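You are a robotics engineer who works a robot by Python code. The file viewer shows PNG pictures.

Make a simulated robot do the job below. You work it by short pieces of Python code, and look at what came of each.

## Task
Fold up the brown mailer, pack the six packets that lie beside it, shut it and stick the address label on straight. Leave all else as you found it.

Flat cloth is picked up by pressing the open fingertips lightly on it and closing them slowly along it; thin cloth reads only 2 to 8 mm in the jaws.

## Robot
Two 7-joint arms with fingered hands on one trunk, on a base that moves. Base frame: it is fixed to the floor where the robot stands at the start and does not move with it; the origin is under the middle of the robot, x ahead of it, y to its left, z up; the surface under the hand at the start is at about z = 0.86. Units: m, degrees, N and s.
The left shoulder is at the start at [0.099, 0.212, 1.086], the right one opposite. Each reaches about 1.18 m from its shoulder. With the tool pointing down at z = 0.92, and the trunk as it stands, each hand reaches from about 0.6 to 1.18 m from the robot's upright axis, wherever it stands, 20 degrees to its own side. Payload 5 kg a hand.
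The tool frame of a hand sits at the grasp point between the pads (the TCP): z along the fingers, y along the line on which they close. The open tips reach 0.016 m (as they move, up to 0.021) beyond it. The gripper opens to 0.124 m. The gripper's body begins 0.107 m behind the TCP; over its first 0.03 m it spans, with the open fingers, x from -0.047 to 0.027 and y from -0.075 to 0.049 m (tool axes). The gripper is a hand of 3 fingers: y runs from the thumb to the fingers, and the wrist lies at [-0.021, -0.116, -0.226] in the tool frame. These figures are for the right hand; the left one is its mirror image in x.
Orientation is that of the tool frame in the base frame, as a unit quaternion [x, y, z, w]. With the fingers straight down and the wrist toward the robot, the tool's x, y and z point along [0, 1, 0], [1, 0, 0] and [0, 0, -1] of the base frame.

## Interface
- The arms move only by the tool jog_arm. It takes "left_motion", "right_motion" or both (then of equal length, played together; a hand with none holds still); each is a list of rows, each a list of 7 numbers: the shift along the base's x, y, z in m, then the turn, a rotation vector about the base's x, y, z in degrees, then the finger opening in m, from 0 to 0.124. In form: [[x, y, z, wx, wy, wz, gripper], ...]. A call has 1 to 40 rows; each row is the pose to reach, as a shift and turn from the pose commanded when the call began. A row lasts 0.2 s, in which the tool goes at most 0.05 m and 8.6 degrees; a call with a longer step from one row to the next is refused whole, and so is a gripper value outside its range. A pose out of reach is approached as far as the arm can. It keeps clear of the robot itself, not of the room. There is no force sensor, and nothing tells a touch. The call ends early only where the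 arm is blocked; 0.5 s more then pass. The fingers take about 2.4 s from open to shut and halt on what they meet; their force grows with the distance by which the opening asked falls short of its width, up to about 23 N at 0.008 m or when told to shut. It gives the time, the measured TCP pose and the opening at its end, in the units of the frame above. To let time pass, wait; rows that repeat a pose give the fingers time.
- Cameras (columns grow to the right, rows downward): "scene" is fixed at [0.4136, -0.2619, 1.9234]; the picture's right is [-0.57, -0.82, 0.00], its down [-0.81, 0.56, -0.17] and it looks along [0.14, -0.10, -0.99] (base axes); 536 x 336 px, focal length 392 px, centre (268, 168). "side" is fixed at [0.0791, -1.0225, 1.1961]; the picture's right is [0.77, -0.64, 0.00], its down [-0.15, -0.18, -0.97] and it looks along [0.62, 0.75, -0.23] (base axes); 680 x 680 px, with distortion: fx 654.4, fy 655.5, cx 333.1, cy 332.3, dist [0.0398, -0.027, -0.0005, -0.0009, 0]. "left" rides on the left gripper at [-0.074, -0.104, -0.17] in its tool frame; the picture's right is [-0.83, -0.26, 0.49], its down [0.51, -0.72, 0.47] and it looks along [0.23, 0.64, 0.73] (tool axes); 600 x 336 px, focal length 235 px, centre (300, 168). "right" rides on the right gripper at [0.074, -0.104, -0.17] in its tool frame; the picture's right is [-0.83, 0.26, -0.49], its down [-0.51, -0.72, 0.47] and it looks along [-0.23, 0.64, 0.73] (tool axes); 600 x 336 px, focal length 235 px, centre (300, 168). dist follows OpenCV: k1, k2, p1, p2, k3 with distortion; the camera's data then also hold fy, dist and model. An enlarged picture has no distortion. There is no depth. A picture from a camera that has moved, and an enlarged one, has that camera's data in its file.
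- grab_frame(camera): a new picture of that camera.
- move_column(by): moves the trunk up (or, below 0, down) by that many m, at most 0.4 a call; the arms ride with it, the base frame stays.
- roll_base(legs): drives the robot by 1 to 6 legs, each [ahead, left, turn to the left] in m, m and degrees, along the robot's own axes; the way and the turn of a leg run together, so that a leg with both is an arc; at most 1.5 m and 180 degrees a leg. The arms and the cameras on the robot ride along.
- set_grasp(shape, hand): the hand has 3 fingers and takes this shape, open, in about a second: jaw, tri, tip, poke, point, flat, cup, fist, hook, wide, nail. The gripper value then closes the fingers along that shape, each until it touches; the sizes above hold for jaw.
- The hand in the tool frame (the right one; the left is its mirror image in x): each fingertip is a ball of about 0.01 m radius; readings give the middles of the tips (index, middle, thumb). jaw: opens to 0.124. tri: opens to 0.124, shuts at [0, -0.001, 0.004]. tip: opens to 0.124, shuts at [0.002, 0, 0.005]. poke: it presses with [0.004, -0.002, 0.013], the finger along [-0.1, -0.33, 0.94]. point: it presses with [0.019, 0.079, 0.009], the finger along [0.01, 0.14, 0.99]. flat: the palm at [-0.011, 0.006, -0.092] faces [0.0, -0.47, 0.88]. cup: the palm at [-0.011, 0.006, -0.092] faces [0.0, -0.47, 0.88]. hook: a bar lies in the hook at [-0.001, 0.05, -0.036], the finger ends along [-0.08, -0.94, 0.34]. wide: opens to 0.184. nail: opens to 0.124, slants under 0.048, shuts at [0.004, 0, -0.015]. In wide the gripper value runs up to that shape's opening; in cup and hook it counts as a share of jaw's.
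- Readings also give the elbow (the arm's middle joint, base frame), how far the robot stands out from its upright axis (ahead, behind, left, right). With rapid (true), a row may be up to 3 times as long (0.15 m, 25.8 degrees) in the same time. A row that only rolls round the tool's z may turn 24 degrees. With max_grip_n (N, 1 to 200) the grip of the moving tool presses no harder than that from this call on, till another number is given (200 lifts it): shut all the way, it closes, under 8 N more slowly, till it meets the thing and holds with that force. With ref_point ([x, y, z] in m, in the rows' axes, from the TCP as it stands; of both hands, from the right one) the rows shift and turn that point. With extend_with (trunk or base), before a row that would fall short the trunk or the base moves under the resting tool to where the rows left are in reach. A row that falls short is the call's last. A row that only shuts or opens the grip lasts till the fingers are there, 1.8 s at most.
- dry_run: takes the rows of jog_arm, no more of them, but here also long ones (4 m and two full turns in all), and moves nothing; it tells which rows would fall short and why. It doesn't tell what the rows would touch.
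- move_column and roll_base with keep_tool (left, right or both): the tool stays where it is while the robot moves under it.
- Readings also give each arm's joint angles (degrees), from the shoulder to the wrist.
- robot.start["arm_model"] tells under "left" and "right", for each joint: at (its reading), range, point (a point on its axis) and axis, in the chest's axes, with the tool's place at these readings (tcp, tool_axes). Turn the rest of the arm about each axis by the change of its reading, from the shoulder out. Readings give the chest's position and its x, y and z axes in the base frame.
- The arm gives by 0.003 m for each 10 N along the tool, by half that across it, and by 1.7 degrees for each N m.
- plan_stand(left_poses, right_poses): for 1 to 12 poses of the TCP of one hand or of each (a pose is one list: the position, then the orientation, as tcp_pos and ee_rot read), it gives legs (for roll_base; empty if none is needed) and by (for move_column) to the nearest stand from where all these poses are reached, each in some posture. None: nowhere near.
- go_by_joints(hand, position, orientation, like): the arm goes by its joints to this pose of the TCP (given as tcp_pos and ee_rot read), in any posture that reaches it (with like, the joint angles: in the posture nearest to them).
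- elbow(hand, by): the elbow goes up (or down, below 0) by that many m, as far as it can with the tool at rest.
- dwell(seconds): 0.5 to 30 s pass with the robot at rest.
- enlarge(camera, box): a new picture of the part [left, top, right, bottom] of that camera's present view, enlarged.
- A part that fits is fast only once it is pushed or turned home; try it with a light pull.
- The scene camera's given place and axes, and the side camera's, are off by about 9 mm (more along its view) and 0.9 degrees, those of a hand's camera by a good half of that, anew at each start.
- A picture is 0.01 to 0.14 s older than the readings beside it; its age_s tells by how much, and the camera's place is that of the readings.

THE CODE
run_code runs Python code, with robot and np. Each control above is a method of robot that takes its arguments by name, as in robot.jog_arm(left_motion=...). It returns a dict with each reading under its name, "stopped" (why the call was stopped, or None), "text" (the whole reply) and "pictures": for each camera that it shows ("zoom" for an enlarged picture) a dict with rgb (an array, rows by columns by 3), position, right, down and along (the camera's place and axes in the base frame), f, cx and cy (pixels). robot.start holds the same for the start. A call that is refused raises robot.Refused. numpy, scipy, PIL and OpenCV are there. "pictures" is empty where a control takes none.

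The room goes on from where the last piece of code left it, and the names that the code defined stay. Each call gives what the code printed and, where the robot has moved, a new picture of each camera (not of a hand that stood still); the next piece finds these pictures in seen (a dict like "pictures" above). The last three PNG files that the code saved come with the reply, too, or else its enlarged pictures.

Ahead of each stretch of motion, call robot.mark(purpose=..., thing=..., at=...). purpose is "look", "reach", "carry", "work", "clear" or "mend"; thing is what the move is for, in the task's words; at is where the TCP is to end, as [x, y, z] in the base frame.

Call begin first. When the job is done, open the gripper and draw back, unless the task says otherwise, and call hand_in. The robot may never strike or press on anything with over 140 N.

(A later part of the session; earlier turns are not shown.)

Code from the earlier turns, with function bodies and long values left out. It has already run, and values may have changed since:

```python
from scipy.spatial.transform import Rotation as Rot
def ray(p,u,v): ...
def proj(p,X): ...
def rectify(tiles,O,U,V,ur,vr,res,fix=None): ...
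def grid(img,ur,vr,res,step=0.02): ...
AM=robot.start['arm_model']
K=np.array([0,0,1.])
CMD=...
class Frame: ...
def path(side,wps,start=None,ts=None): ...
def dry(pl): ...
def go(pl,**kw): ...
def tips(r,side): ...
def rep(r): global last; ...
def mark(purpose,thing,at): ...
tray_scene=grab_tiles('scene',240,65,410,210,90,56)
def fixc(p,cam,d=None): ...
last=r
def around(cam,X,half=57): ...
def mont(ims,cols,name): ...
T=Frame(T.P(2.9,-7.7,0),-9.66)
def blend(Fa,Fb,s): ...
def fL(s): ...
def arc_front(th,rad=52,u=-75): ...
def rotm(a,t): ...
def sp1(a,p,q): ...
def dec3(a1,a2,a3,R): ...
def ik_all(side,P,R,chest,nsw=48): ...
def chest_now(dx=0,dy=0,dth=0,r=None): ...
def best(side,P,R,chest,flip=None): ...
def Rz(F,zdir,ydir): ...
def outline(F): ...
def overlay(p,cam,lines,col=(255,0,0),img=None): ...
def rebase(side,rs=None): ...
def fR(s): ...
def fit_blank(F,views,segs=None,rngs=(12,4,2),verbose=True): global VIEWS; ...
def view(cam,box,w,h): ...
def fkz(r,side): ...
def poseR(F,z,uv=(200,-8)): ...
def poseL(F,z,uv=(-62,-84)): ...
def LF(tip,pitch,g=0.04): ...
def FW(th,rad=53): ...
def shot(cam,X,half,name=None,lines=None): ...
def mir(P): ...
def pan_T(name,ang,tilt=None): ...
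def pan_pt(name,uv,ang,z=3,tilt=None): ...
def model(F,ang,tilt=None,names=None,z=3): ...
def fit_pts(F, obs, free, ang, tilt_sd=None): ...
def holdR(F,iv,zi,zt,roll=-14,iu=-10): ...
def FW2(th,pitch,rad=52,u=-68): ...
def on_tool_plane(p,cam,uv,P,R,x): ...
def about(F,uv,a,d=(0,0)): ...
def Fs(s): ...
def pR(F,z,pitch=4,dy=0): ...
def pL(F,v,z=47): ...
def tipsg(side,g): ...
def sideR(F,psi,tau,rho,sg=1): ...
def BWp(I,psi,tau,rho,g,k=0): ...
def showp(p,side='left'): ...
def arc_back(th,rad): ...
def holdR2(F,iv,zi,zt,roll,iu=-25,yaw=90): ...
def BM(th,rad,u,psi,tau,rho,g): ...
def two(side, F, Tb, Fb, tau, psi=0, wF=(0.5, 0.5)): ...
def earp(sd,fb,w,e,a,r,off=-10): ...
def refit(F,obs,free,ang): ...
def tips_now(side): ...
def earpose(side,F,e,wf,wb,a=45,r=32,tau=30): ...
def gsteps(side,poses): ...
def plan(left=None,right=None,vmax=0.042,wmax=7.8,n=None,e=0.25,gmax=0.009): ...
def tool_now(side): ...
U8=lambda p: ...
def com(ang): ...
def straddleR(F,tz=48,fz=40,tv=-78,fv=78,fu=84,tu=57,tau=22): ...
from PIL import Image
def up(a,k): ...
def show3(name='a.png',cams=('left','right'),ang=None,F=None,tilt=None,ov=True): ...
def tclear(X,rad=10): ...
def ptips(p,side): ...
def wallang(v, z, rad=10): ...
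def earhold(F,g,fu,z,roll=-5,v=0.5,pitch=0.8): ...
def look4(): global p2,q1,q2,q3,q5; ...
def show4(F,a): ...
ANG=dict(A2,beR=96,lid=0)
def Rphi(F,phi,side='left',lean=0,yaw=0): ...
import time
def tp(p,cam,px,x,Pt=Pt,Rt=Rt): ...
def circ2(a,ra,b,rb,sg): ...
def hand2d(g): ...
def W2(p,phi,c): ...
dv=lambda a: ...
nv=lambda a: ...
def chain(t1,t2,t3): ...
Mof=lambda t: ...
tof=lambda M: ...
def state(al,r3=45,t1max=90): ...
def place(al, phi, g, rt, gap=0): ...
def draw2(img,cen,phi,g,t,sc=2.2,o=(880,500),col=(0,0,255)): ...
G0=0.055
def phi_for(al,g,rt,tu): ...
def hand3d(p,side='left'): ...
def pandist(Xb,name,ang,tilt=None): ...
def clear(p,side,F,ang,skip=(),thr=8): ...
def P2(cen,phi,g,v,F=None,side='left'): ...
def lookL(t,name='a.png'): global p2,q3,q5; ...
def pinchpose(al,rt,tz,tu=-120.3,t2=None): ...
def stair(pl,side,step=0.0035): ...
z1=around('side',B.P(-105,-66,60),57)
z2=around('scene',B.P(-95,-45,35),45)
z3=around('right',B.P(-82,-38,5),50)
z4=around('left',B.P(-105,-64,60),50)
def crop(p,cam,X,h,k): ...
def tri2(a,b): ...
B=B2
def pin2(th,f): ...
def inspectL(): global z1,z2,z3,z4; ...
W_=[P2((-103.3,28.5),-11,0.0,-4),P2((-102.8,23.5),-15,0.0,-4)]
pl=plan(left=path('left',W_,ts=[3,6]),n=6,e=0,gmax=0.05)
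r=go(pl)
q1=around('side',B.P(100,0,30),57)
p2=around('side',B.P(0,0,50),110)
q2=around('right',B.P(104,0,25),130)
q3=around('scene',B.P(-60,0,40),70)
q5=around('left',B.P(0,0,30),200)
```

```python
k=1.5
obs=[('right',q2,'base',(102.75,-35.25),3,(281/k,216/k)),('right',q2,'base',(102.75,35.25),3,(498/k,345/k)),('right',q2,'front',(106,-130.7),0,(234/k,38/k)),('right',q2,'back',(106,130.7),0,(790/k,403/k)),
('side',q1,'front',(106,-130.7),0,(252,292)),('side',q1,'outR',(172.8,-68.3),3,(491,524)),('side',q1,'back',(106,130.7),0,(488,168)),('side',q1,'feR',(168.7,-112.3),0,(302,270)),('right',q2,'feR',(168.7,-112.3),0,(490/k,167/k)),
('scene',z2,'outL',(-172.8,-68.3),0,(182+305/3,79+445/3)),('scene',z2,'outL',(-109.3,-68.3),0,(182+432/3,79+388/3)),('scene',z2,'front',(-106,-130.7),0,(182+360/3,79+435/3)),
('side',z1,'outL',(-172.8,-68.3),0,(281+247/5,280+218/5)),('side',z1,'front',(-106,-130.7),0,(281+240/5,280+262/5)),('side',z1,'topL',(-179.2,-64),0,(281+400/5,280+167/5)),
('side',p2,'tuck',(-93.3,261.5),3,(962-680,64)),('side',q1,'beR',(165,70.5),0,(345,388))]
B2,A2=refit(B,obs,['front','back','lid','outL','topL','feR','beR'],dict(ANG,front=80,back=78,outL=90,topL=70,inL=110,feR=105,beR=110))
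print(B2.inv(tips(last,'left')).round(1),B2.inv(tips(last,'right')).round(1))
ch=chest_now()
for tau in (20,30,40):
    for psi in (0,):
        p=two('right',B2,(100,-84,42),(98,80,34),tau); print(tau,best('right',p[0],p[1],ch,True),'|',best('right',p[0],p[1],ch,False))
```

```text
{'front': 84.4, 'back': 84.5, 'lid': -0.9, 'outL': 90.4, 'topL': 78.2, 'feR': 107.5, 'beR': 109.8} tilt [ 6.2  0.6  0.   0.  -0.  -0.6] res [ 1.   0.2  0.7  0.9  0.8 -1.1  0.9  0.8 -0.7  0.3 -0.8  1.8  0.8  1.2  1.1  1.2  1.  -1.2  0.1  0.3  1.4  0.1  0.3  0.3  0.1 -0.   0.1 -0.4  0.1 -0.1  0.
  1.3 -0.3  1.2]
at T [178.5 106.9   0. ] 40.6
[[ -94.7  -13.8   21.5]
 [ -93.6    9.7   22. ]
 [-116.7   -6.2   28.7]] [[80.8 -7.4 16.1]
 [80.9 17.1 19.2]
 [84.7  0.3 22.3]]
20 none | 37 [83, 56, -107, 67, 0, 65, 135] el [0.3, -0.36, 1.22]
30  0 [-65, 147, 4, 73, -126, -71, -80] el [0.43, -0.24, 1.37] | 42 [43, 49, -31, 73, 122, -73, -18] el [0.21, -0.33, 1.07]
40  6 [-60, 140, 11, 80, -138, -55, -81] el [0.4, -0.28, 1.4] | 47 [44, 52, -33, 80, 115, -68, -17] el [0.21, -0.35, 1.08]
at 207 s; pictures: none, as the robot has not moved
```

```python
B=B2; ANG=dict(A2,inL=102)
def onplane(p,cam,px,F,axis,val):
    o,d=ray(fixc(p,cam),*px); o=F.inv(o); d=d@F.M; return (o+d*(val-o[axis])/d[axis]).round(1)
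z3=around('right',B.P(-101,-38,3),50); a=U8(z3).astype(float); a=np.clip((a/110)**0.7*255,0,255).astype(np.uint8)
img=up(a[60:300,150:450],3.5); Image.fromarray(img).save('a.png')
z2=around('scene',B.P(-101,-35,3),45); a=U8(z2).astype(float); a=np.clip((a/110)**0.7*255,0,255).astype(np.uint8); Image.fromarray(up(a[110:240,200:350],7)).save('b.png')
z1=around('side',B.P(-104,-64,62),57); a=U8(z1).astype(float); a=np.clip((a/150)**0.6*255,0,255).astype(np.uint8); Image.fromarray(up(a[300:380,300:400],10)).save('c.png')
```

```text
at 207 s; pictures: a.png, b.png, c.png
```

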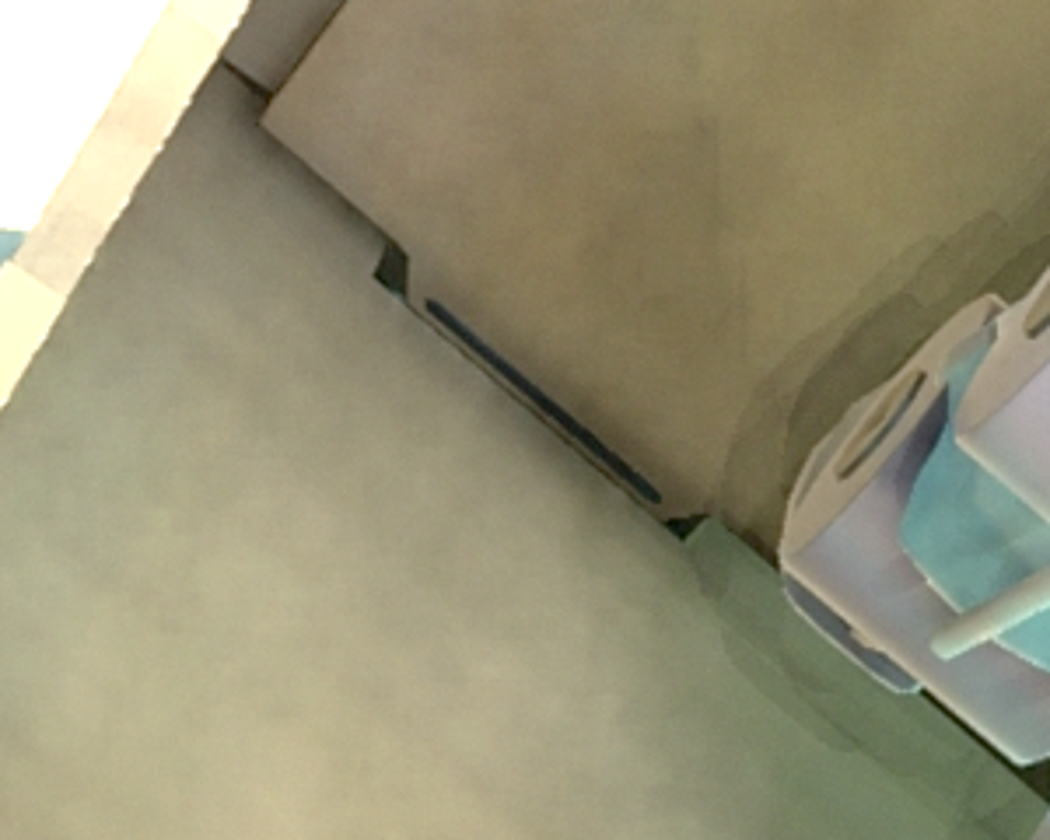

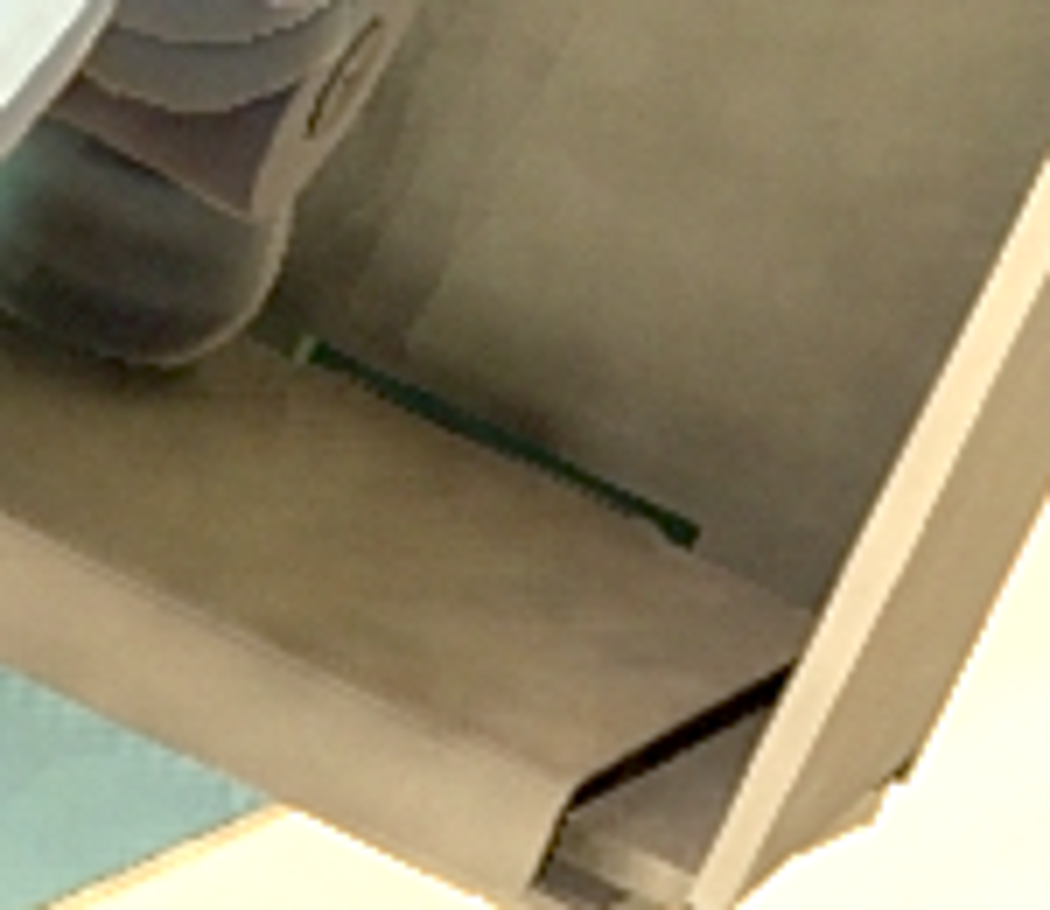

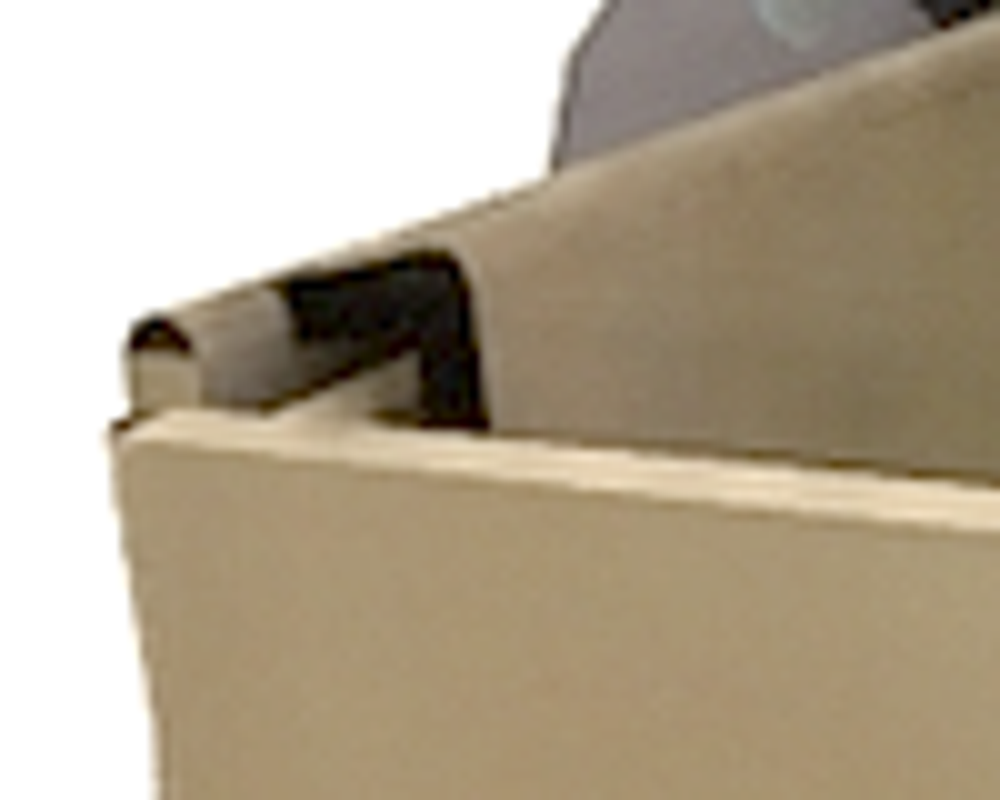

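```python
pr=CMD['right']; pr2=(pr[0]+B.U*0.008+K*0.002,pr[1],0.022)
W_=[CMD['left'],P2((-108,21),-17.5,0.0,-6),P2((-107.5,17.5),-20,0.0,-6)]
pl=plan(left=path('left',W_,ts=[3,6,9]),right=path('right',[pr2,pr2],ts=[3,9]),n=9,e=0,gmax=0.05); 
for k in pl: pl[k]+=[pl[k][-1]]
dry(pl); mark('work','left inner wall of the mailer',W_[-1][0]); r=go(pl); time.sleep(0.5)
def gam(p,m=110,g=0.7): return np.clip((U8(p).astype(float)/m)**g*255,0,255).astype(np.uint8)
def cropg(p,cam,X,h,k,m=120):
    u,v=proj(fixc(p,cam),X)[0]; a=gam(p,m); x0=int(max(0,u-h)); y0=int(max(0,v-h)); print(cam,x0,y0,k); return up(a[y0:y0+2*h,x0:x0+2*h],k)
def inspectL():
    global z1,z2,z3,z4
    z1=around('side',B.P(-104,-64,62),57); z2=around('scene',B.P(-101,-45,25),45); z3=around('right',B.P(-101,-38,3),50); z4=around('side',B.P(100,0,30),57)
    mont([cropg(z1,'side',B.P(-104,-64,62),40,7.5,150),cropg(z2,'scene',B.P(-101,-45,25),100,3),cropg(z3,'right',B.P(-101,-38,3),120,2.5),up(U8(z4),600/680)],2,'a.png')
inspectL()
```

```text
10 rows: every row is in reach
left fingertips at the last pose, as now bent (base frame): [[0.531, 0.082, 0.868], [0.552, 0.094, 0.868], [0.527, 0.105, 0.877]]
right fingertips at the last pose, as now bent (base frame): [[0.634, -0.078, 0.868], [0.655, -0.065, 0.871], [0.643, -0.077, 0.875]]
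t 209.4 stopped None
  left tcp [-99.3  -6.   29.4] err [ 8.2  0.  11.9] [ 0.1 -1.4  0.1] g 0.0148 q [108.3, 13.0, -119.6, 103.7, 72.6, -46.3, 40.0]
     tips(box) [[-85.1, -14.5, 19.8], [-84.4, 8.8, 21.2], [-108.2, -6.7, 30.3]] tool [[-8.6, 16.5, 4.6], [14.7, 16.7, 3.1], [-0.7, -8.7, 2.0]]
  right tcp [93.7  1.4 20.3] err [-5.8  1.   4.8] [0.1 0.7 0.1] g 0.021 q [-58.0, 141.3, 26.8, 84.0, -15.2, 53.0, 48.6]
     tips(box) [[73.7, -6.7, 15.0], [74.5, 16.1, 17.2], [96.0, -0.3, 23.5]] tool [[8.2, 20.2, 4.1], [-14.7, 19.0, 4.0], [1.4, -2.4, -3.3]]
side 302 303 7.5
scene 169 70 3
right 183 51 2.5
at 209 s; pictures: scene, right, left, side, a.png
```

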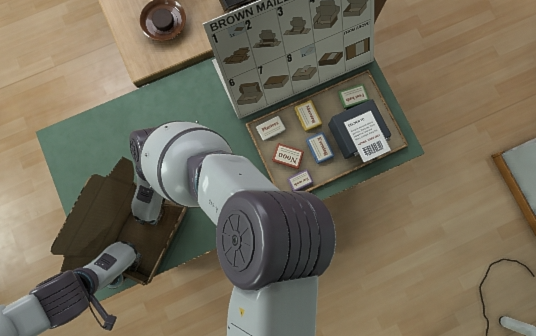

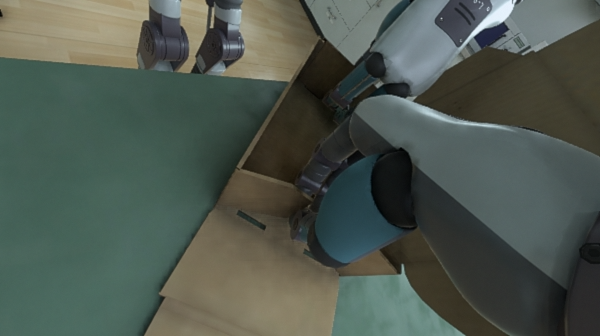

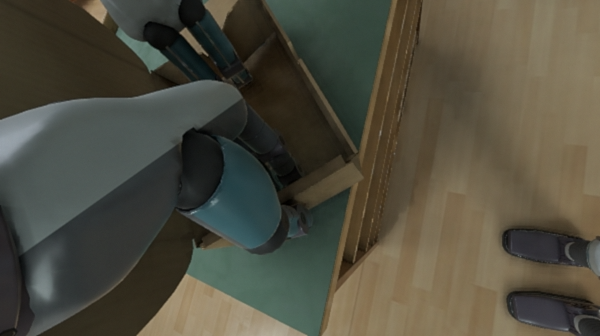

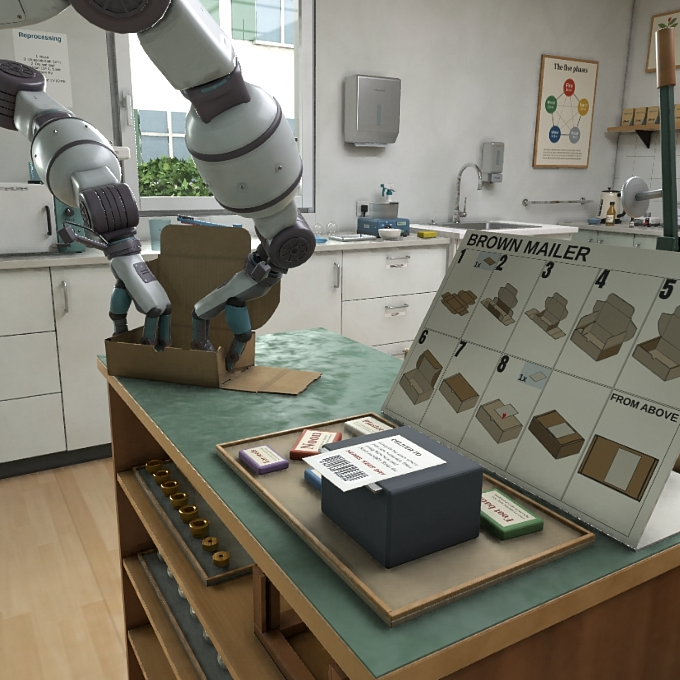

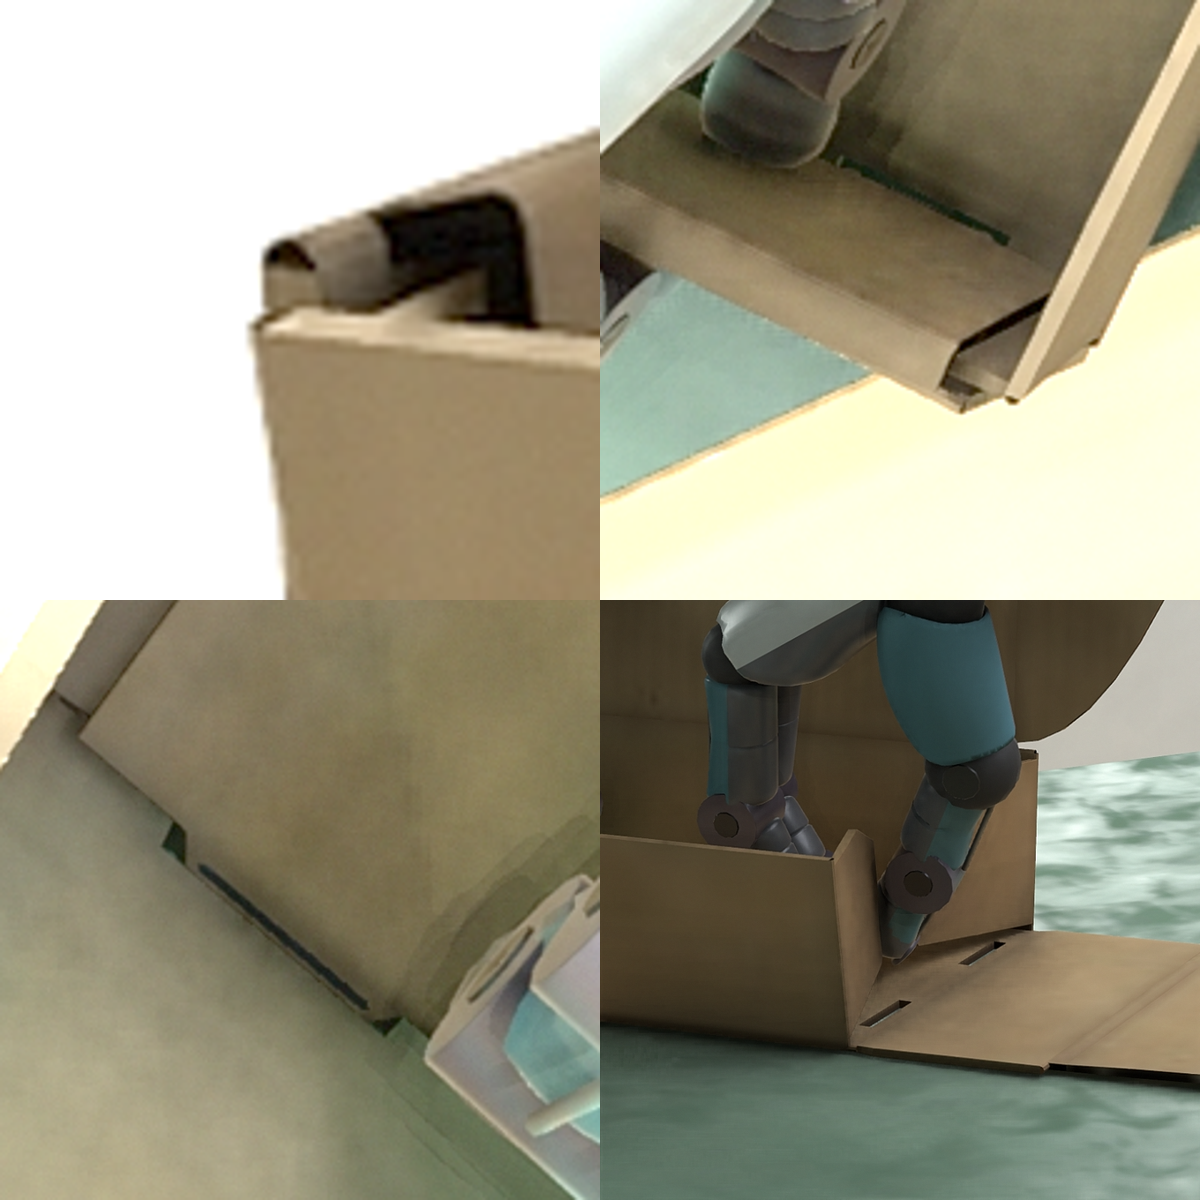

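```python
pr=CMD['right']; mv=lambda du,dz,g=0.022:(pr[0]+B.U*du/1000+K*dz/1000,pr[1],g)
Rr=[mv(-11,3),mv(-22,6),mv(-30,9),mv(-33,16),mv(-33,30),mv(-32,48),mv(-30,66)]
pL_=P2((-100,24.5),-19,0.0,-6); p0=CMD['left']; mid=(0.5*(p0[0]+pL_[0]),pL_[1],0.0)
pl={'right':Rr,'left':[mid]+[pL_]*6}; dry(pl)
mark('mend','right ears of the mailer',Rr[-1][0]); r=go(pl); time.sleep(0.5); B=Frame(B.P(7.5,0,0),B.ang); inspectL()
```

```text
7 rows: every row is in reach
left fingertips at the last pose, as now bent (base frame): [[0.535, 0.074, 0.874], [0.557, 0.085, 0.874], [0.53, 0.097, 0.884]]
right fingertips at the last pose, as now bent (base frame): [[0.612, -0.041, 0.935], [0.632, -0.029, 0.937], [0.629, -0.056, 0.942]]
t 211.9 stopped None
  left tcp [-98.3  -5.5  29.4] err [1.7 0.5 4.9] [-0.1 -0.6  0.2] g 0.0131 q [108.3, 13.2, -119.4, 103.9, 72.5, -46.4, 40.1]
     tips(box) [[-86.9, -15.0, 21.3], [-84.2, 10.3, 20.9], [-109.7, -6.1, 31.6]] tool [[-9.5, 13.3, 4.1], [15.8, 16.1, 3.6], [-0.6, -11.5, 1.5]]
  right tcp [69.9  1.3 81.6] err [0.5 0.8 0.1] [ 0.3  0.  -0. ] g 0.0225 q [-50.3, 139.5, 26.7, 91.6, -18.7, 52.3, 54.9]
     tips(box) [[49.6, -7.3, 76.5], [48.7, 15.6, 76.7], [92.7, 1.2, 78.5]] tool [[8.7, 20.6, 3.6], [-14.1, 21.2, 5.5], [0.7, -22.7, 3.8]]
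side 300 300 7.5
scene 172 72 3
right 181 52 2.5
at 212 s; pictures: scene, right, side, a.png
```

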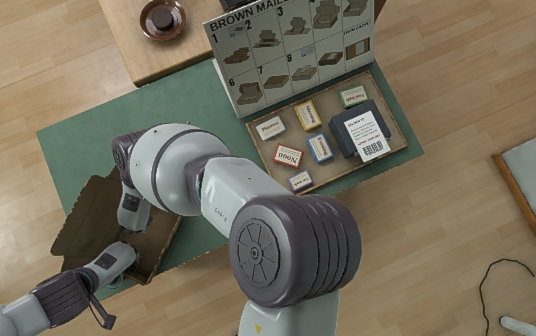

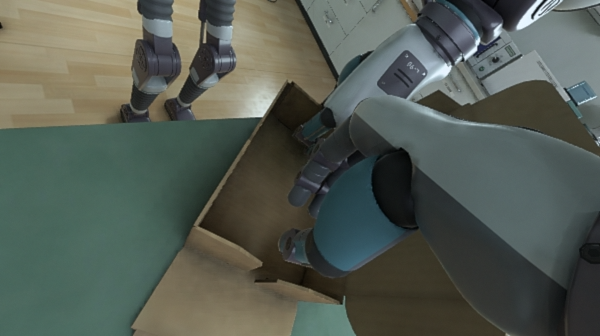

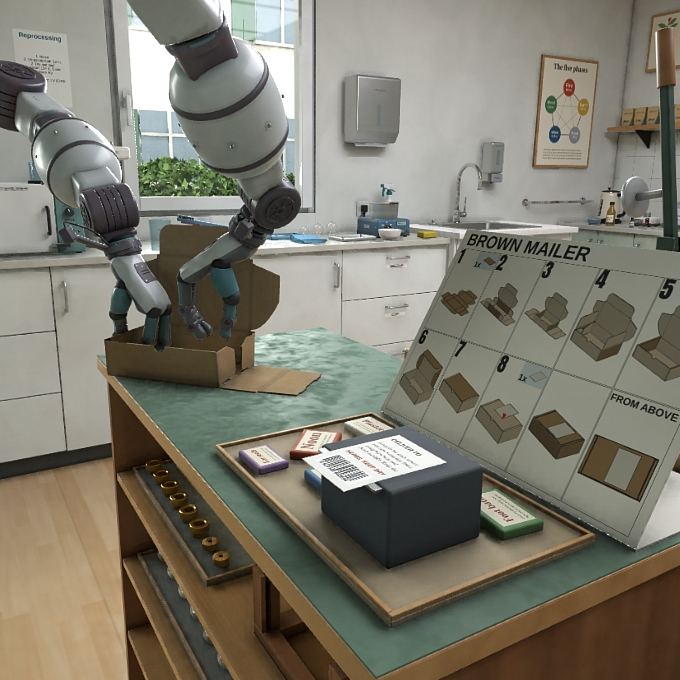

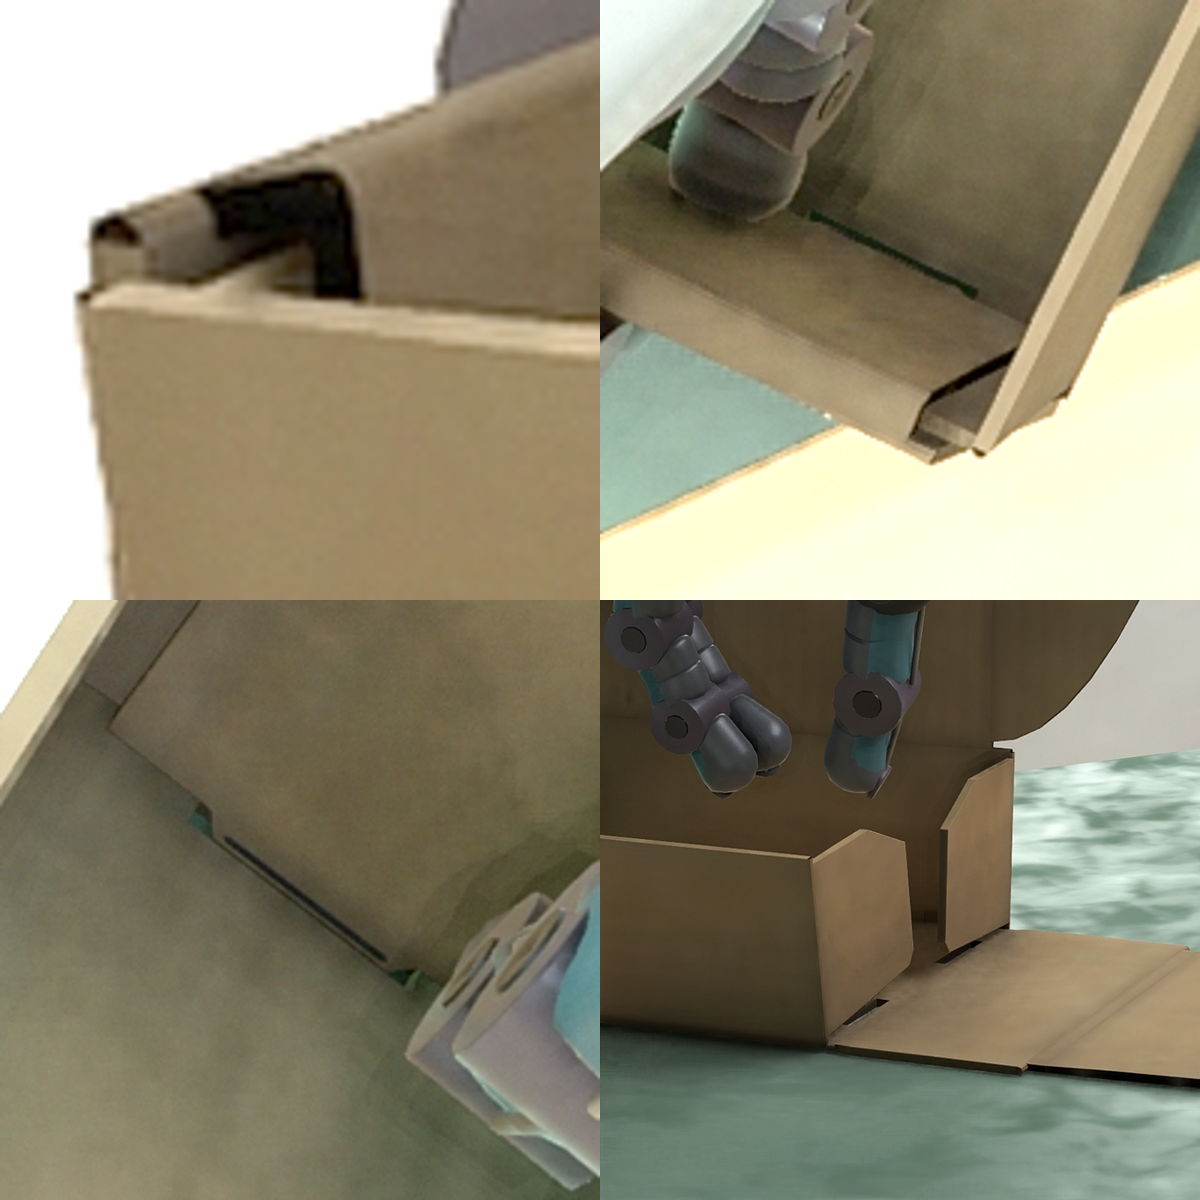

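```python
def bestm(side,P,R,chest,flip=None,zmin=0.0,nsw=24):
    s=[x for x in ik_all(side,P,R,chest,nsw) if (flip is None or (x[1][1]>90)==flip) and x[2][2]>zmin]
    return max(s,key=lambda x:x[0]) if s else (0,np.zeros(7),np.zeros(3))
def TF(u,v,a): return Frame(T.P(u,v,0),T.ang+a)
def chest_at(x,y,th):
    x0,y0,h0=last['robot x, y, heading']; return chest_now(x-x0,y-y0,th-h0)
def rposes(F):
    return [two('right',F,(100,-84,42),(98,80,34),22),P2((-205,-86),74,G0,-20,F,'right'),P2((-131,83),72,G0,-6,F,'right'),P2((-95,57),36,G0,-4,F,'right'),P2((-104,28),-12,0,-4,F,'right')]
for (u,v,a) in ((260,86,-35),(300,86,-35),(280,75,-30)):
    F=TF(u,v,a)
    for st in ((0,0.227,0),(0,0.05,0),(0,-0.05,0),(-0.05,-0.1,-10),(-0.05,-0.2,-10),(-0.03,0.0,-15),(-0.03,-0.08,-25),(0.0,0.1,-25)):
        ch=chest_at(*st); pL=P2((-106,28),-12,0,-5,F)
        l=bestm('left',pL[0],pL[1],ch,False,1.05); l2=bestm('left',pL[0],pL[1],ch,True,1.05)
        print((u,v,a),st,'R',[int(bestm('right',p[0],p[1],ch,False,0.95 if i>2 else 0)[0]) for i,p in enumerate(rposes(F))],'L',int(l[0]),l[1].round(0).astype(int).tolist(),l[2].round(2),'flip',int(l2[0]))
```

```text
(260, 86, -35) (0, 0.227, 0) R [19, 36, 41, 28, 23] L 25 [91, 3, -96, 69, 104, -70, -73] [0.5  0.43 1.22] flip 0
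(260, 86, -35) (0, 0.05, 0) R [12, 52, 28, 15, 15] L 43 [90, 23, -95, 85, -78, 71, 104] [0.47 0.42 1.22] flip 0
(260, 86, -35) (0, -0.05, 0) R [11, 47, 24, 12, 16] L 40 [88, 33, -91, 90, -79, 75, 99] [0.44 0.39 1.22] flip 0
(260, 86, -35) (-0.05, -0.1, -10) R [20, 51, 30, 21, 29] L 45 [95, 46, -101, 89, -71, 69, 91] [0.42 0.36 1.27] flip 3
(260, 86, -35) (-0.05, -0.2, -10) R [24, 50, 31, 22, 33] L 40 [91, 55, -95, 90, -73, 74, 84] [0.37 0.32 1.26] flip 4
(260, 86, -35) (-0.03, 0.0, -15) R [18, 55, 33, 22, 27] L 42 [97, 44, -105, 93, 109, -63, -79] [0.49 0.4  1.28] flip 0
(260, 86, -35) (-0.03, -0.08, -25) R [22, 55, 34, 25, 33] L 42 [86, 66, -91, 102, 104, -67, -82] [0.46 0.4  1.27] flip 11
(260, 86, -35) (0.0, 0.1, -25) R [20, 50, 39, 28, 29] L 44 [82, 49, -84, 99, 96, -69, -65] [0.55 0.45 1.21] flip 2
(300, 86, -35) (0, 0.227, 0) R [22, 32, 45, 31, 24] L 21 [83, -2, -84, 66, 91, -78, -71] [0.48 0.39 1.17] flip 0
(300, 86, -35) (0, 0.05, 0) R [12, 48, 30, 16, 15] L 41 [91, 19, -96, 84, 102, -70, -74] [0.48 0.39 1.23] flip 0
(300, 86, -35) (0, -0.05, 0) R [11, 48, 24, 12, 14] L 42 [89, 29, -93, 90, -79, 73, 101] [0.45 0.37 1.22] flip 0
(300, 86, -35) (-0.05, -0.1, -10) R [18, 52, 30, 20, 27] L 43 [96, 43, -103, 90, 110, -67, -86] [0.44 0.34 1.28] flip 0
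(300, 86, -35) (-0.05, -0.2, -10) R [21, 50, 29, 21, 30] L 43 [93, 52, -98, 91, -72, 72, 88] [0.39 0.3  1.27] flip 5
(300, 86, -35) (-0.03, 0.0, -15) R [18, 55, 34, 23, 26] L 42 [85, 42, -86, 92, -82, 73, 106] [0.48 0.39 1.21] flip 0
(300, 86, -35) (-0.03, -0.08, -25) R [21, 56, 34, 25, 31] L 42 [90, 63, -96, 102, 104, -65, -78] [0.48 0.37 1.27] flip 11
(300, 86, -35) (0.0, 0.1, -25) R [21, 46, 41, 29, 29] L 46 [84, 45, -87, 97, 96, -68, -63] [0.56 0.42 1.21] flip 0
(280, 75, -30) (0, 0.227, 0) R [23, 29, 46, 32, 24] L 26 [83, 3, -85, 73, 90, -75, -64] [0.48 0.43 1.17] flip 0
(280, 75, -30) (0, 0.05, 0) R [13, 46, 31, 18, 16] L 46 [91, 23, -97, 89, 101, -67, -69] [0.47 0.42 1.23] flip 0
(280, 75, -30) (0, -0.05, 0) R [11, 50, 26, 13, 15] L 44 [89, 34, -93, 94, -80, 71, 106] [0.44 0.4  1.22] flip 0
(280, 75, -30) (-0.05, -0.1, -10) R [19, 54, 32, 22, 28] L 43 [96, 47, -103, 94, 109, -65, -81] [0.42 0.37 1.28] flip 3
(280, 75, -30) (-0.05, -0.2, -10) R [22, 52, 31, 22, 31] L 44 [91, 57, -97, 94, -73, 70, 91] [0.37 0.33 1.27] flip 6
(280, 75, -30) (-0.03, 0.0, -15) R [18, 53, 35, 24, 26] L 44 [83, 46, -85, 97, -83, 70, 111] [0.46 0.42 1.21] flip 0
(280, 75, -30) (-0.03, -0.08, -25) R [22, 58, 36, 26, 32] L 38 [60, 65, -59, 105, 94, -75, -72] [0.43 0.4  1.19] flip 13
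(280, 75, -30) (0.0, 0.1, -25) R [22, 43, 43, 31, 29] L 41 [83, 49, -86, 102, 94, -65, -57] [0.55 0.45 1.22] flip 1
at 212 s; pictures: none, as the robot has not moved
```

```python
def fk(side,q,ch=None):
    m=AM[side]; ax=np.array(m['axis']); ax/=np.linalg.norm(ax,axis=1)[:,None]; pt=np.array(m['point']); d=np.radians(np.array(q)-np.array(m['at']))
    R=np.eye(3); t=np.zeros(3); js=[]
    for i in range(7):
        js.append(R@pt[i]+t); Ri=rotm(ax[i],d[i]); t=t+R@(pt[i]-Ri@pt[i]); R=R@Ri
    Cp,Ca=ch or chest_now(); return Cp+Ca@(R@np.array(m['tcp'])+t),Rot.from_matrix(Ca@R@np.array(m['tool_axes']).T),Cp+np.array(js)@Ca.T
FC=TF(255,82,-33); ch=chest_now()
pre=two('right',FC,(235,-90,120),(235,88,115),25)
sols=[x for x in ik_all('right',pre[0],pre[1],ch,72) if x[1][1]<90 and x[0]>18]
for x in sols[::2]: print(int(x[0]),x[1].round(0),x[2].round(2))
for p in rposes(FC): x=bestm('right',p[0],p[1],ch,False,0.0); print(int(x[0]),x[1].round(0),x[2].round(2))
print(last['right_joint angles'],last["right joints allow a turn about the tool's z of"])
img=rectify(tray_scene['tiles'] if isinstance(tray_scene,dict) else tray_scene,T.P(0,0,10),T.U,T.V,(0.5,0.96),(0,0.32),0.0005,fix=lambda p:fixc(p,'scene'))
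Image.fromarray(grid(img,(0.5,0.96),(0,0.32),0.0005)).save('a.png')
```

```text
20 [  40.   86.  -84.  124.  -63.  -47. -150.] [ 0.07 -0.46  1.28]
35 [ -8.  48. -10.  74.   3.  80.  38.] [-0.06 -0.33  1.03]
42 [ -1.  80. -36. 101.  40.  69.  16.] [ 0.03 -0.45  1.24]
28 [-27.  73.  10. 115. -17.  23.  71.] [-0.03 -0.44  1.22]
23 [  92.   82. -104.  121.   76.  -43.   -6.] [ 0.13 -0.45  1.31]
[-50.3, 139.5, 26.7, 91.6, -18.7, 52.3, 54.9] [220.0, -330.0]
at 212 s; pictures: a.png
```

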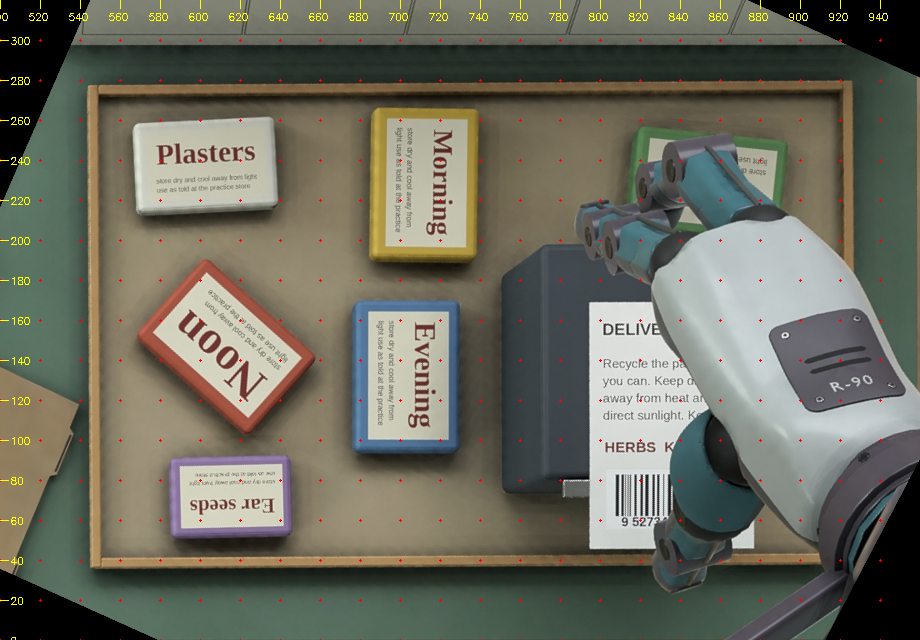

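```python
def lst(p,side='right',mm=5,ch=None,n=24):
    for x in ik_all(side,p[0],p[1],ch or chest_now(),n):
        if x[0]>mm: print('  ',int(x[0]),x[1].round(0).astype(int).tolist(),x[2].round(2))
print('straddle'); lst(rposes(FC)[0])
print('pre'); lst(pre)
print('under'); lst(rposes(FC)[1],mm=15)
print('end'); lst(rposes(FC)[4])
```

```text
straddle
   5 [-61, 128, -6, 124, -54, -82, -127] [ 0.33 -0.36  1.38]
   5 [-61, 128, -6, 124, 126, 82, 53] [ 0.33 -0.36  1.38]
   6 [-60, 116, 0, 124, -58, -70, -134] [ 0.24 -0.41  1.36]
   6 [-60, 116, 0, 124, 122, 70, 46] [ 0.24 -0.41  1.36]
   20 [40, 86, -84, 124, -63, -47, -150] [ 0.07 -0.46  1.28]
   20 [40, 86, -84, 124, 117, 47, 30] [ 0.07 -0.46  1.28]
   12 [-25, 76, -11, 124, -61, -34, -160] [-0.02 -0.44  1.23]
   20 [-25, 76, -11, 124, 119, 34, 20] [-0.02 -0.44  1.23]
   20 [-29, 64, 0, 124, 126, 23, 5] [-0.09 -0.41  1.16]
   20 [-27, 51, 7, 124, -29, -13, 152] [-0.14 -0.36  1.1 ]
   12 [-27, 51, 7, 124, 151, 13, -28] [-0.14 -0.36  1.1 ]
   20 [-24, 38, 13, 124, 26, -13, 89] [-0.17 -0.28  1.03]
   10 [-24, 38, 13, 124, -154, 13, -91] [-0.17 -0.28  1.03]
   20 [-20, 26, 18, 124, 54, -22, 54] [-0.18 -0.2   0.98]
   20 [-20, 26, 18, 124, -127, 22, -126] [-0.18 -0.2   0.98]
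   20 [-15, 14, 25, 124, 61, -34, 39] [-0.17 -0.11  0.93]
   20 [-15, 14, 25, 124, -119, 34, -141] [-0.17 -0.11  0.93]
   20 [-9, 3, 32, 124, 63, -46, 29] [-0.13 -0.03  0.9 ]
   20 [-9, 3, 32, 124, -117, 46, -151] [-0.13 -0.03  0.9 ]
   15 [-2, -7, 40, 124, 61, -58, 20] [-0.08  0.06  0.88]
   12 [-2, -7, 40, 124, -119, 58, -160] [-0.08  0.06  0.88]
   6 [7, -16, 50, 124, 59, -70, 13] [-0.01  0.13  0.88]
pre
   6 [-53, 140, -37, 129, -60, -100, -112] [ 0.37 -0.3   1.44]
   6 [-53, 140, -37, 129, 120, 100, 68] [ 0.37 -0.3   1.44]
   14 [-42, 130, -37, 129, -65, -87, -119] [ 0.29 -0.36  1.47]
   14 [-42, 130, -37, 129, 115, 87, 61] [ 0.29 -0.36  1.47]
   8 [152, 61, 138, 129, -70, -74, -124] [ 0.2  -0.41  1.48]
   8 [152, 61, 138, 129, 110, 74, 56] [ 0.2  -0.41  1.48]
   14 [-28, 119, -42, 129, -70, -74, -124] [ 0.2  -0.41  1.48]
   14 [-28, 119, -42, 129, 110, 74, 56] [ 0.2  -0.41  1.48]
   14 [-5, 111, -55, 129, -74, -61, -129] [ 0.1  -0.44  1.47]
   14 [-5, 111, -55, 129, 106, 61, 51] [ 0.1  -0.44  1.47]
   14 [35, 106, -86, 129, -76, -47, -133] [ 0.   -0.45  1.44]
   14 [35, 106, -86, 129, 104, 47, 47] [ 0.   -0.45  1.44]
   14 [78, 109, -120, 129, -78, -34, -138] [-0.09 -0.44  1.39]
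   14 [78, 109, -120, 129, 102, 34, 42] [-0.09 -0.44  1.39]
   10 [104, 117, -136, 129, -78, -20, -144] [-0.16 -0.42  1.32]
   10 [104, 117, -136, 129, 102, 20, 36] [-0.16 -0.42  1.32]
   6 [-60, 53, 38, 129, -65, -7, -163] [-0.22 -0.38  1.24]
   6 [-60, 53, 38, 129, 115, 7, 17] [-0.22 -0.38  1.24]
   14 [-48, 42, 36, 129, 69, -8, 57] [-0.26 -0.32  1.16]
   14 [-48, 42, 36, 129, -111, 8, -123] [-0.26 -0.32  1.16]
   14 [-38, 32, 38, 129, 78, -22, 42] [-0.27 -0.25  1.08]
   14 [-38, 32, 38, 129, -102, 22, -138] [-0.27 -0.25  1.08]
   14 [-29, 22, 41, 129, 78, -35, 36] [-0.25 -0.18  1.01]
   14 [-29, 22, 41, 129, -102, 35, -144] [-0.25 -0.18  1.01]
   14 [-20, 12, 46, 129, 76, -49, 31] [-0.21 -0.11  0.95]
   14 [-20, 12, 46, 129, -104, 49, -149] [-0.21 -0.11  0.95]
   14 [-10, 4, 52, 129, 73, -63, 27] [-0.15 -0.04  0.9 ]
   14 [-10, 4, 52, 129, -107, 63, -153] [-0.15 -0.04  0.9 ]
   14 [1, -4, 59, 129, 69, -76, 22] [-0.07  0.02  0.87]
   14 [1, -4, 59, 129, -111, 76, -158] [-0.07  0.02  0.87]
   13 [13, -10, 68, 129, 65, -89, 17] [0.03 0.07 0.87]
   8 [13, -10, 68, 129, -115, 89, -163] [0.03 0.07 0.87]
   9 [25, -13, 78, 129, 59, -101, 10] [0.13 0.09 0.88]
under
   17 [47, 67, -109, 74, 52, 97, 6] [ 0.14 -0.41  1.15]
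   24 [24, 67, -76, 74, 41, 90, 12] [ 0.08 -0.41  1.13]
   29 [6, 63, -47, 74, 29, 85, 20] [ 0.02 -0.4   1.1 ]
   33 [-4, 56, -26, 74, 16, 81, 29] [-0.03 -0.37  1.07]
   35 [-8, 48, -10, 74, 3, 80, 38] [-0.06 -0.33  1.03]
   34 [-9, 39, 3, 74, -11, 81, 48] [-0.09 -0.29  0.99]
   31 [-8, 31, 14, 74, -24, 83, 57] [-0.09 -0.23  0.95]
   19 [-4, 22, 25, 74, 144, -88, -115] [-0.08 -0.18  0.92]
   27 [-4, 22, 25, 74, -36, 88, 65] [-0.08 -0.18  0.92]
   20 [0, 15, 36, 74, 133, -94, -108] [-0.06 -0.13  0.89]
   20 [0, 15, 36, 74, -47, 94, 72] [-0.06 -0.13  0.89]
end
   5 [124, -10, 141, 121, -70, -63, -161] [0.49 0.08 1.47]
   5 [124, -10, 141, 121, 110, 63, 19] [0.49 0.08 1.47]
   15 [-34, 132, -2, 121, 54, -3, 38] [ 0.3  -0.34  1.52]
   15 [-34, 132, -2, 121, -126, 3, -142] [ 0.3  -0.34  1.52]
   23 [-35, 119, 7, 121, 79, -16, 5] [ 0.24 -0.4   1.47]
   22 [-44, 107, 24, 121, 79, -29, -1] [ 0.18 -0.44  1.39]
   23 [92, 82, -104, 121, 76, -43, -6] [ 0.13 -0.45  1.31]
   23 [27, 76, -32, 121, 73, -56, -11] [ 0.09 -0.44  1.22]
   23 [13, 65, -11, 121, 68, -68, -16] [ 0.06 -0.41  1.13]
   8 [13, 65, -11, 121, -112, 68, 164] [ 0.06 -0.41  1.13]
   23 [11, 52, -1, 121, 63, -81, -22] [ 0.05 -0.36  1.05]
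   13 [11, 52, -1, 121, -117, 81, 158] [ 0.05 -0.36  1.05]
   22 [12, 40, 7, 121, 57, -92, -29] [ 0.05 -0.29  0.98]
   20 [12, 40, 7, 121, -123, 92, 151] [ 0.05 -0.29  0.98]
   11 [14, 27, 14, 121, 49, -103, -37] [ 0.06 -0.21  0.92]
   11 [14, 27, 14, 121, -131, 103, 143] [ 0.06 -0.21  0.92]
at 212 s; pictures: none, as the robot has not moved
```

```python
FC=TF(268,79,-32)
pre=two('right',FC,(225,-88,120),(225,86,115),28)
def nearest(side,p,q0,ch=None,n=72,w=None):
    s=ik_all(side,p[0],p[1],ch or chest_now(),n); return min(s,key=lambda x:np.abs(x[1]-q0).sum()-0.5*min(x[0],15)) if s else None
q0=np.array(last['right_joint angles'])
up_=(T.P(400,20,200),Rot.from_rotvec(np.radians(-35)*K)*CMD['right'][1],0.06)
x=nearest('right',up_,q0); print(x); q1_=x[1]
for like in ([-38,32,38,129,78,-22,42],[-48,42,36,129,69,-8,57],[-28,119,-42,129,110,74,56]):
    x=nearest('right',pre,np.array(like)); q2_=x[1]; print(int(x[0]),q2_.round(0),x[2].round(2))
    for s in np.linspace(0,1,9):
        P,R,js=fk('right',q1_+(q2_-q1_)*s); print('   T',T.inv(P).round(0),'wrist',T.inv(js[5]).round(0),'elbow',js[3].round(2))
```

```text
(np.float64(14.075428421921742), array([ -6.0191, 132.9246, -18.7481, 117.2291,  -0.8821,  38.2125,  56.7935]), array([ 0.1801, -0.34  ,  1.6264]))
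15 [-38.  33.  39. 129.  76. -25.  43.] [-0.26 -0.26  1.09]
   T [400.  20. 200.] wrist [507.  33. 430.] elbow [ 0.18 -0.34  1.63]
   T [323.  40. 175.] wrist [487.  22. 369.] elbow [ 0.17 -0.4   1.54]
   T [276.  60. 171.] wrist [472.   4. 323.] elbow [ 0.14 -0.44  1.45]
   T [261.  79. 175.] wrist [466. -18. 290.] elbow [ 0.09 -0.46  1.36]
   T [275.  90. 175.] wrist [471. -45. 266.] elbow [ 0.03 -0.46  1.28]
   T [311.  87. 168.] wrist [487. -79. 246.] elbow [-0.04 -0.44  1.21]
   T [359.  66. 152.] wrist [ 512. -122.  229.] elbow [-0.11 -0.4   1.15]
   T [409.  24. 133.] wrist [ 541. -177.  215.] elbow [-0.19 -0.34  1.11]
   T [454. -37. 117.] wrist [ 570. -246.  204.] elbow [-0.26 -0.26  1.09]
15 [-48.  43.  38. 129.  68. -11.  57.] [-0.25 -0.33  1.17]
   T [400.  20. 200.] wrist [507.  33. 430.] elbow [ 0.18 -0.34  1.63]
   T [324.  26. 168.] wrist [486.  21. 365.] elbow [ 0.17 -0.39  1.55]
   T [273.  33. 157.] wrist [470.   2. 314.] elbow [ 0.15 -0.43  1.46]
   T [250.  43. 155.] wrist [463. -23. 277.] elbow [ 0.11 -0.45  1.38]
   T [255.  52. 155.] wrist [467. -53. 249.] elbow [ 0.05 -0.46  1.31]
   T [285.  53. 151.] wrist [482. -88. 228.] elbow [-0.02 -0.45  1.25]
   T [333.  41. 141.] wrist [ 507. -130.  214.] elbow [-0.09 -0.42  1.21]
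   T [392.  11. 128.] wrist [ 537. -183.  205.] elbow [-0.17 -0.38  1.18]
   T [454. -37. 117.] wrist [ 570. -246.  204.] elbow [-0.25 -0.33  1.17]
15 [-25. 121. -43. 129. 110.  71.  56.] [ 0.2 -0.4  1.5]
   T [400.  20. 200.] wrist [507.  33. 430.] elbow [ 0.18 -0.34  1.63]
   T [370. -24. 186.] wrist [520.   9. 389.] elbow [ 0.19 -0.35  1.61]
   T [343. -53. 183.] wrist [531. -20. 351.] elbow [ 0.19 -0.36  1.59]
   T [323. -64. 186.] wrist [542. -52. 316.] elbow [ 0.2  -0.37  1.58]
   T [317. -61. 187.] wrist [550. -87. 285.] elbow [ 0.2  -0.38  1.56]
   T [326. -49. 183.] wrist [ 557. -124.  258.] elbow [ 0.2  -0.38  1.54]
   T [353. -36. 169.] wrist [ 563. -163.  236.] elbow [ 0.2  -0.39  1.53]
   T [397. -29. 146.] wrist [ 567. -204.  218.] elbow [ 0.2  -0.4   1.51]
   T [454. -37. 117.] wrist [ 570. -246.  204.] elbow [ 0.2 -0.4  1.5]
at 212 s; pictures: none, as the robot has not moved
```

```python
pre=two('right',FC,(235,-88,130),(235,86,125),30); pre=(pre[0],pre[1],0.06)
q2_=nearest('right',pre,np.array([-38,32,38,129,78,-22,42]))[1]; print(q2_.round(0))
for pos,yaw in (((480,10,200),-35),((480,10,200),-10),((500,30,200),-60),((470,40,180),0)):
    up_=(T.P(*pos),Rot.from_rotvec(np.radians(yaw)*K)*CMD['right'][1],0.06); x=nearest('right',up_,q0); q1_=x[1]; print(pos,yaw,int(x[0]),q1_.round(0))
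    print('   ',[T.inv(fk('right',q1_+(q2_-q1_)*s)[0]).round(0).astype(int).tolist() for s in np.linspace(0,1,7)])
```

```text
[-39.  33.  42. 130.  75. -27.  45.]
(480, 10, 200) -35 18 [  1. 128. -27. 112.  -7.  45.  56.]
    [[480, 10, 200], [353, 49, 162], [287, 80, 163], [287, 98, 169], [334, 89, 161], [400, 42, 142], [463, -42, 127]]
(480, 10, 200) -10 21 [ -5. 125. -18. 108. -19.  60.  47.]
    [[480, 10, 200], [348, 47, 169], [290, 86, 182], [305, 111, 191], [360, 101, 176], [420, 48, 148], [463, -42, 127]]
(500, 30, 200) -60 12 [ -1. 134. -33. 114.  17.  33.  54.]
    [[500, 30, 200], [382, 55, 139], [306, 70, 124], [286, 78, 129], [318, 70, 135], [384, 33, 132], [463, -42, 127]]
(470, 40, 180) 0 17 [-16. 129. -11. 102. -17.  62.  37.]
    [[470, 40, 180], [357, 65, 146], [312, 99, 158], [332, 118, 168], [385, 102, 159], [436, 45, 139], [463, -42, 127]]
at 212 s; pictures: none, as the robot has not moved
```

```python
up_=(T.P(470,40,185),CMD['right'][1],0.06)
pl=plan(right=path('right',[(CMD['right'][0]+K*0.03+B.U*0.02-B.V*0.02,CMD['right'][1],0.03),up_]),gmax=0.012); print([clear(p,'right',B,ANG,thr=10) for p in pl['right']]); dry(pl)
mark('clear','right ears of the mailer',up_[0]); r=go(pl)
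mark('reach','front and back walls of the mailer',pre[0])
r=robot.go_by_joints(hand='right',position=[float(x) for x in pre[0]],orientation=[float(x) for x in pre[1].as_quat()],like=[float(x) for x in q2_])
CMD['right']=[pre[0],pre[1],0.06]; rep(r); print(r['right_elbow'],r['chest position'])
```

```text
[[], [], [], [], [], [], [], [], []]
9 rows: every row is in reach
right fingertips at the last pose, as now bent (base frame): [[0.46, -0.258, 1.038], [0.48, -0.245, 1.039], [0.49, -0.289, 1.04]]
t 214.8 stopped None
  left tcp [-105.7   -5.5   29.3] err [1.8 0.5 4.8] [-0.1 -0.6  0.2] g 0.013 q [108.4, 13.2, -119.3, 104.0, 72.5, -46.4, 40.1]
     tips(box) [[-93.8, -13.3, 21.1], [-91.6, 10.3, 20.8], [-117.2, -5.5, 30.8]] tool [[-7.8, 13.9, 4.0], [15.8, 16.1, 3.6], [0.1, -11.4, 2.2]]
  right tcp [ 171.7 -240.8  186.8] err [ 1.4 -0.2  1.8] [ 0.3  0.  -0. ] g 0.0586 q [-12.7, 115.4, -0.6, 102.4, -34.0, 69.6, 52.1]
     tips(box) [[133.2, -249.6, 179.7], [132.3, -225.5, 181.9], [212.3, -240.0, 184.1]] tool [[8.9, 38.9, 5.0], [-15.3, 39.4, 5.0], [0.1, -40.5, 4.1]]
t 220.3 stopped None
  left tcp [-106.7   -6.7   27.1] err [ 0.8 -0.7  2.6] [-0.1 -0.6  0.2] g 0.0138 q [108.2, 13.1, -119.5, 103.9, 72.3, -46.3, 40.2]
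     tips(box) [[-95.2, -15.0, 20.2], [-93.5, 8.0, 20.1], [-119.4, -7.1, 28.5]] tool [[-8.3, 13.0, 3.0], [14.7, 14.7, 2.4], [-0.3, -12.5, 2.7]]
  right tcp [ 111.8 -300.   125.9] err [ 0.4 -1.5 -0.6] [ 0.2  0.1 -0.1] g 0.0586 q [-38.8, 32.8, 41.9, 130.1, 75.1, -27.3, 44.6]
     tips(box) [[147.8, -279.7, 130.9], [150.3, -291.4, 110.0], [72.0, -308.5, 124.1]] tool [[8.8, 40.4, 5.0], [-15.3, 39.4, 5.0], [0.1, -40.5, 4.1]]
[-0.2646, -0.2633, 1.0939] [0.0144, 0.2297, 1.3475]
at 220 s; pictures: scene, right, side
```

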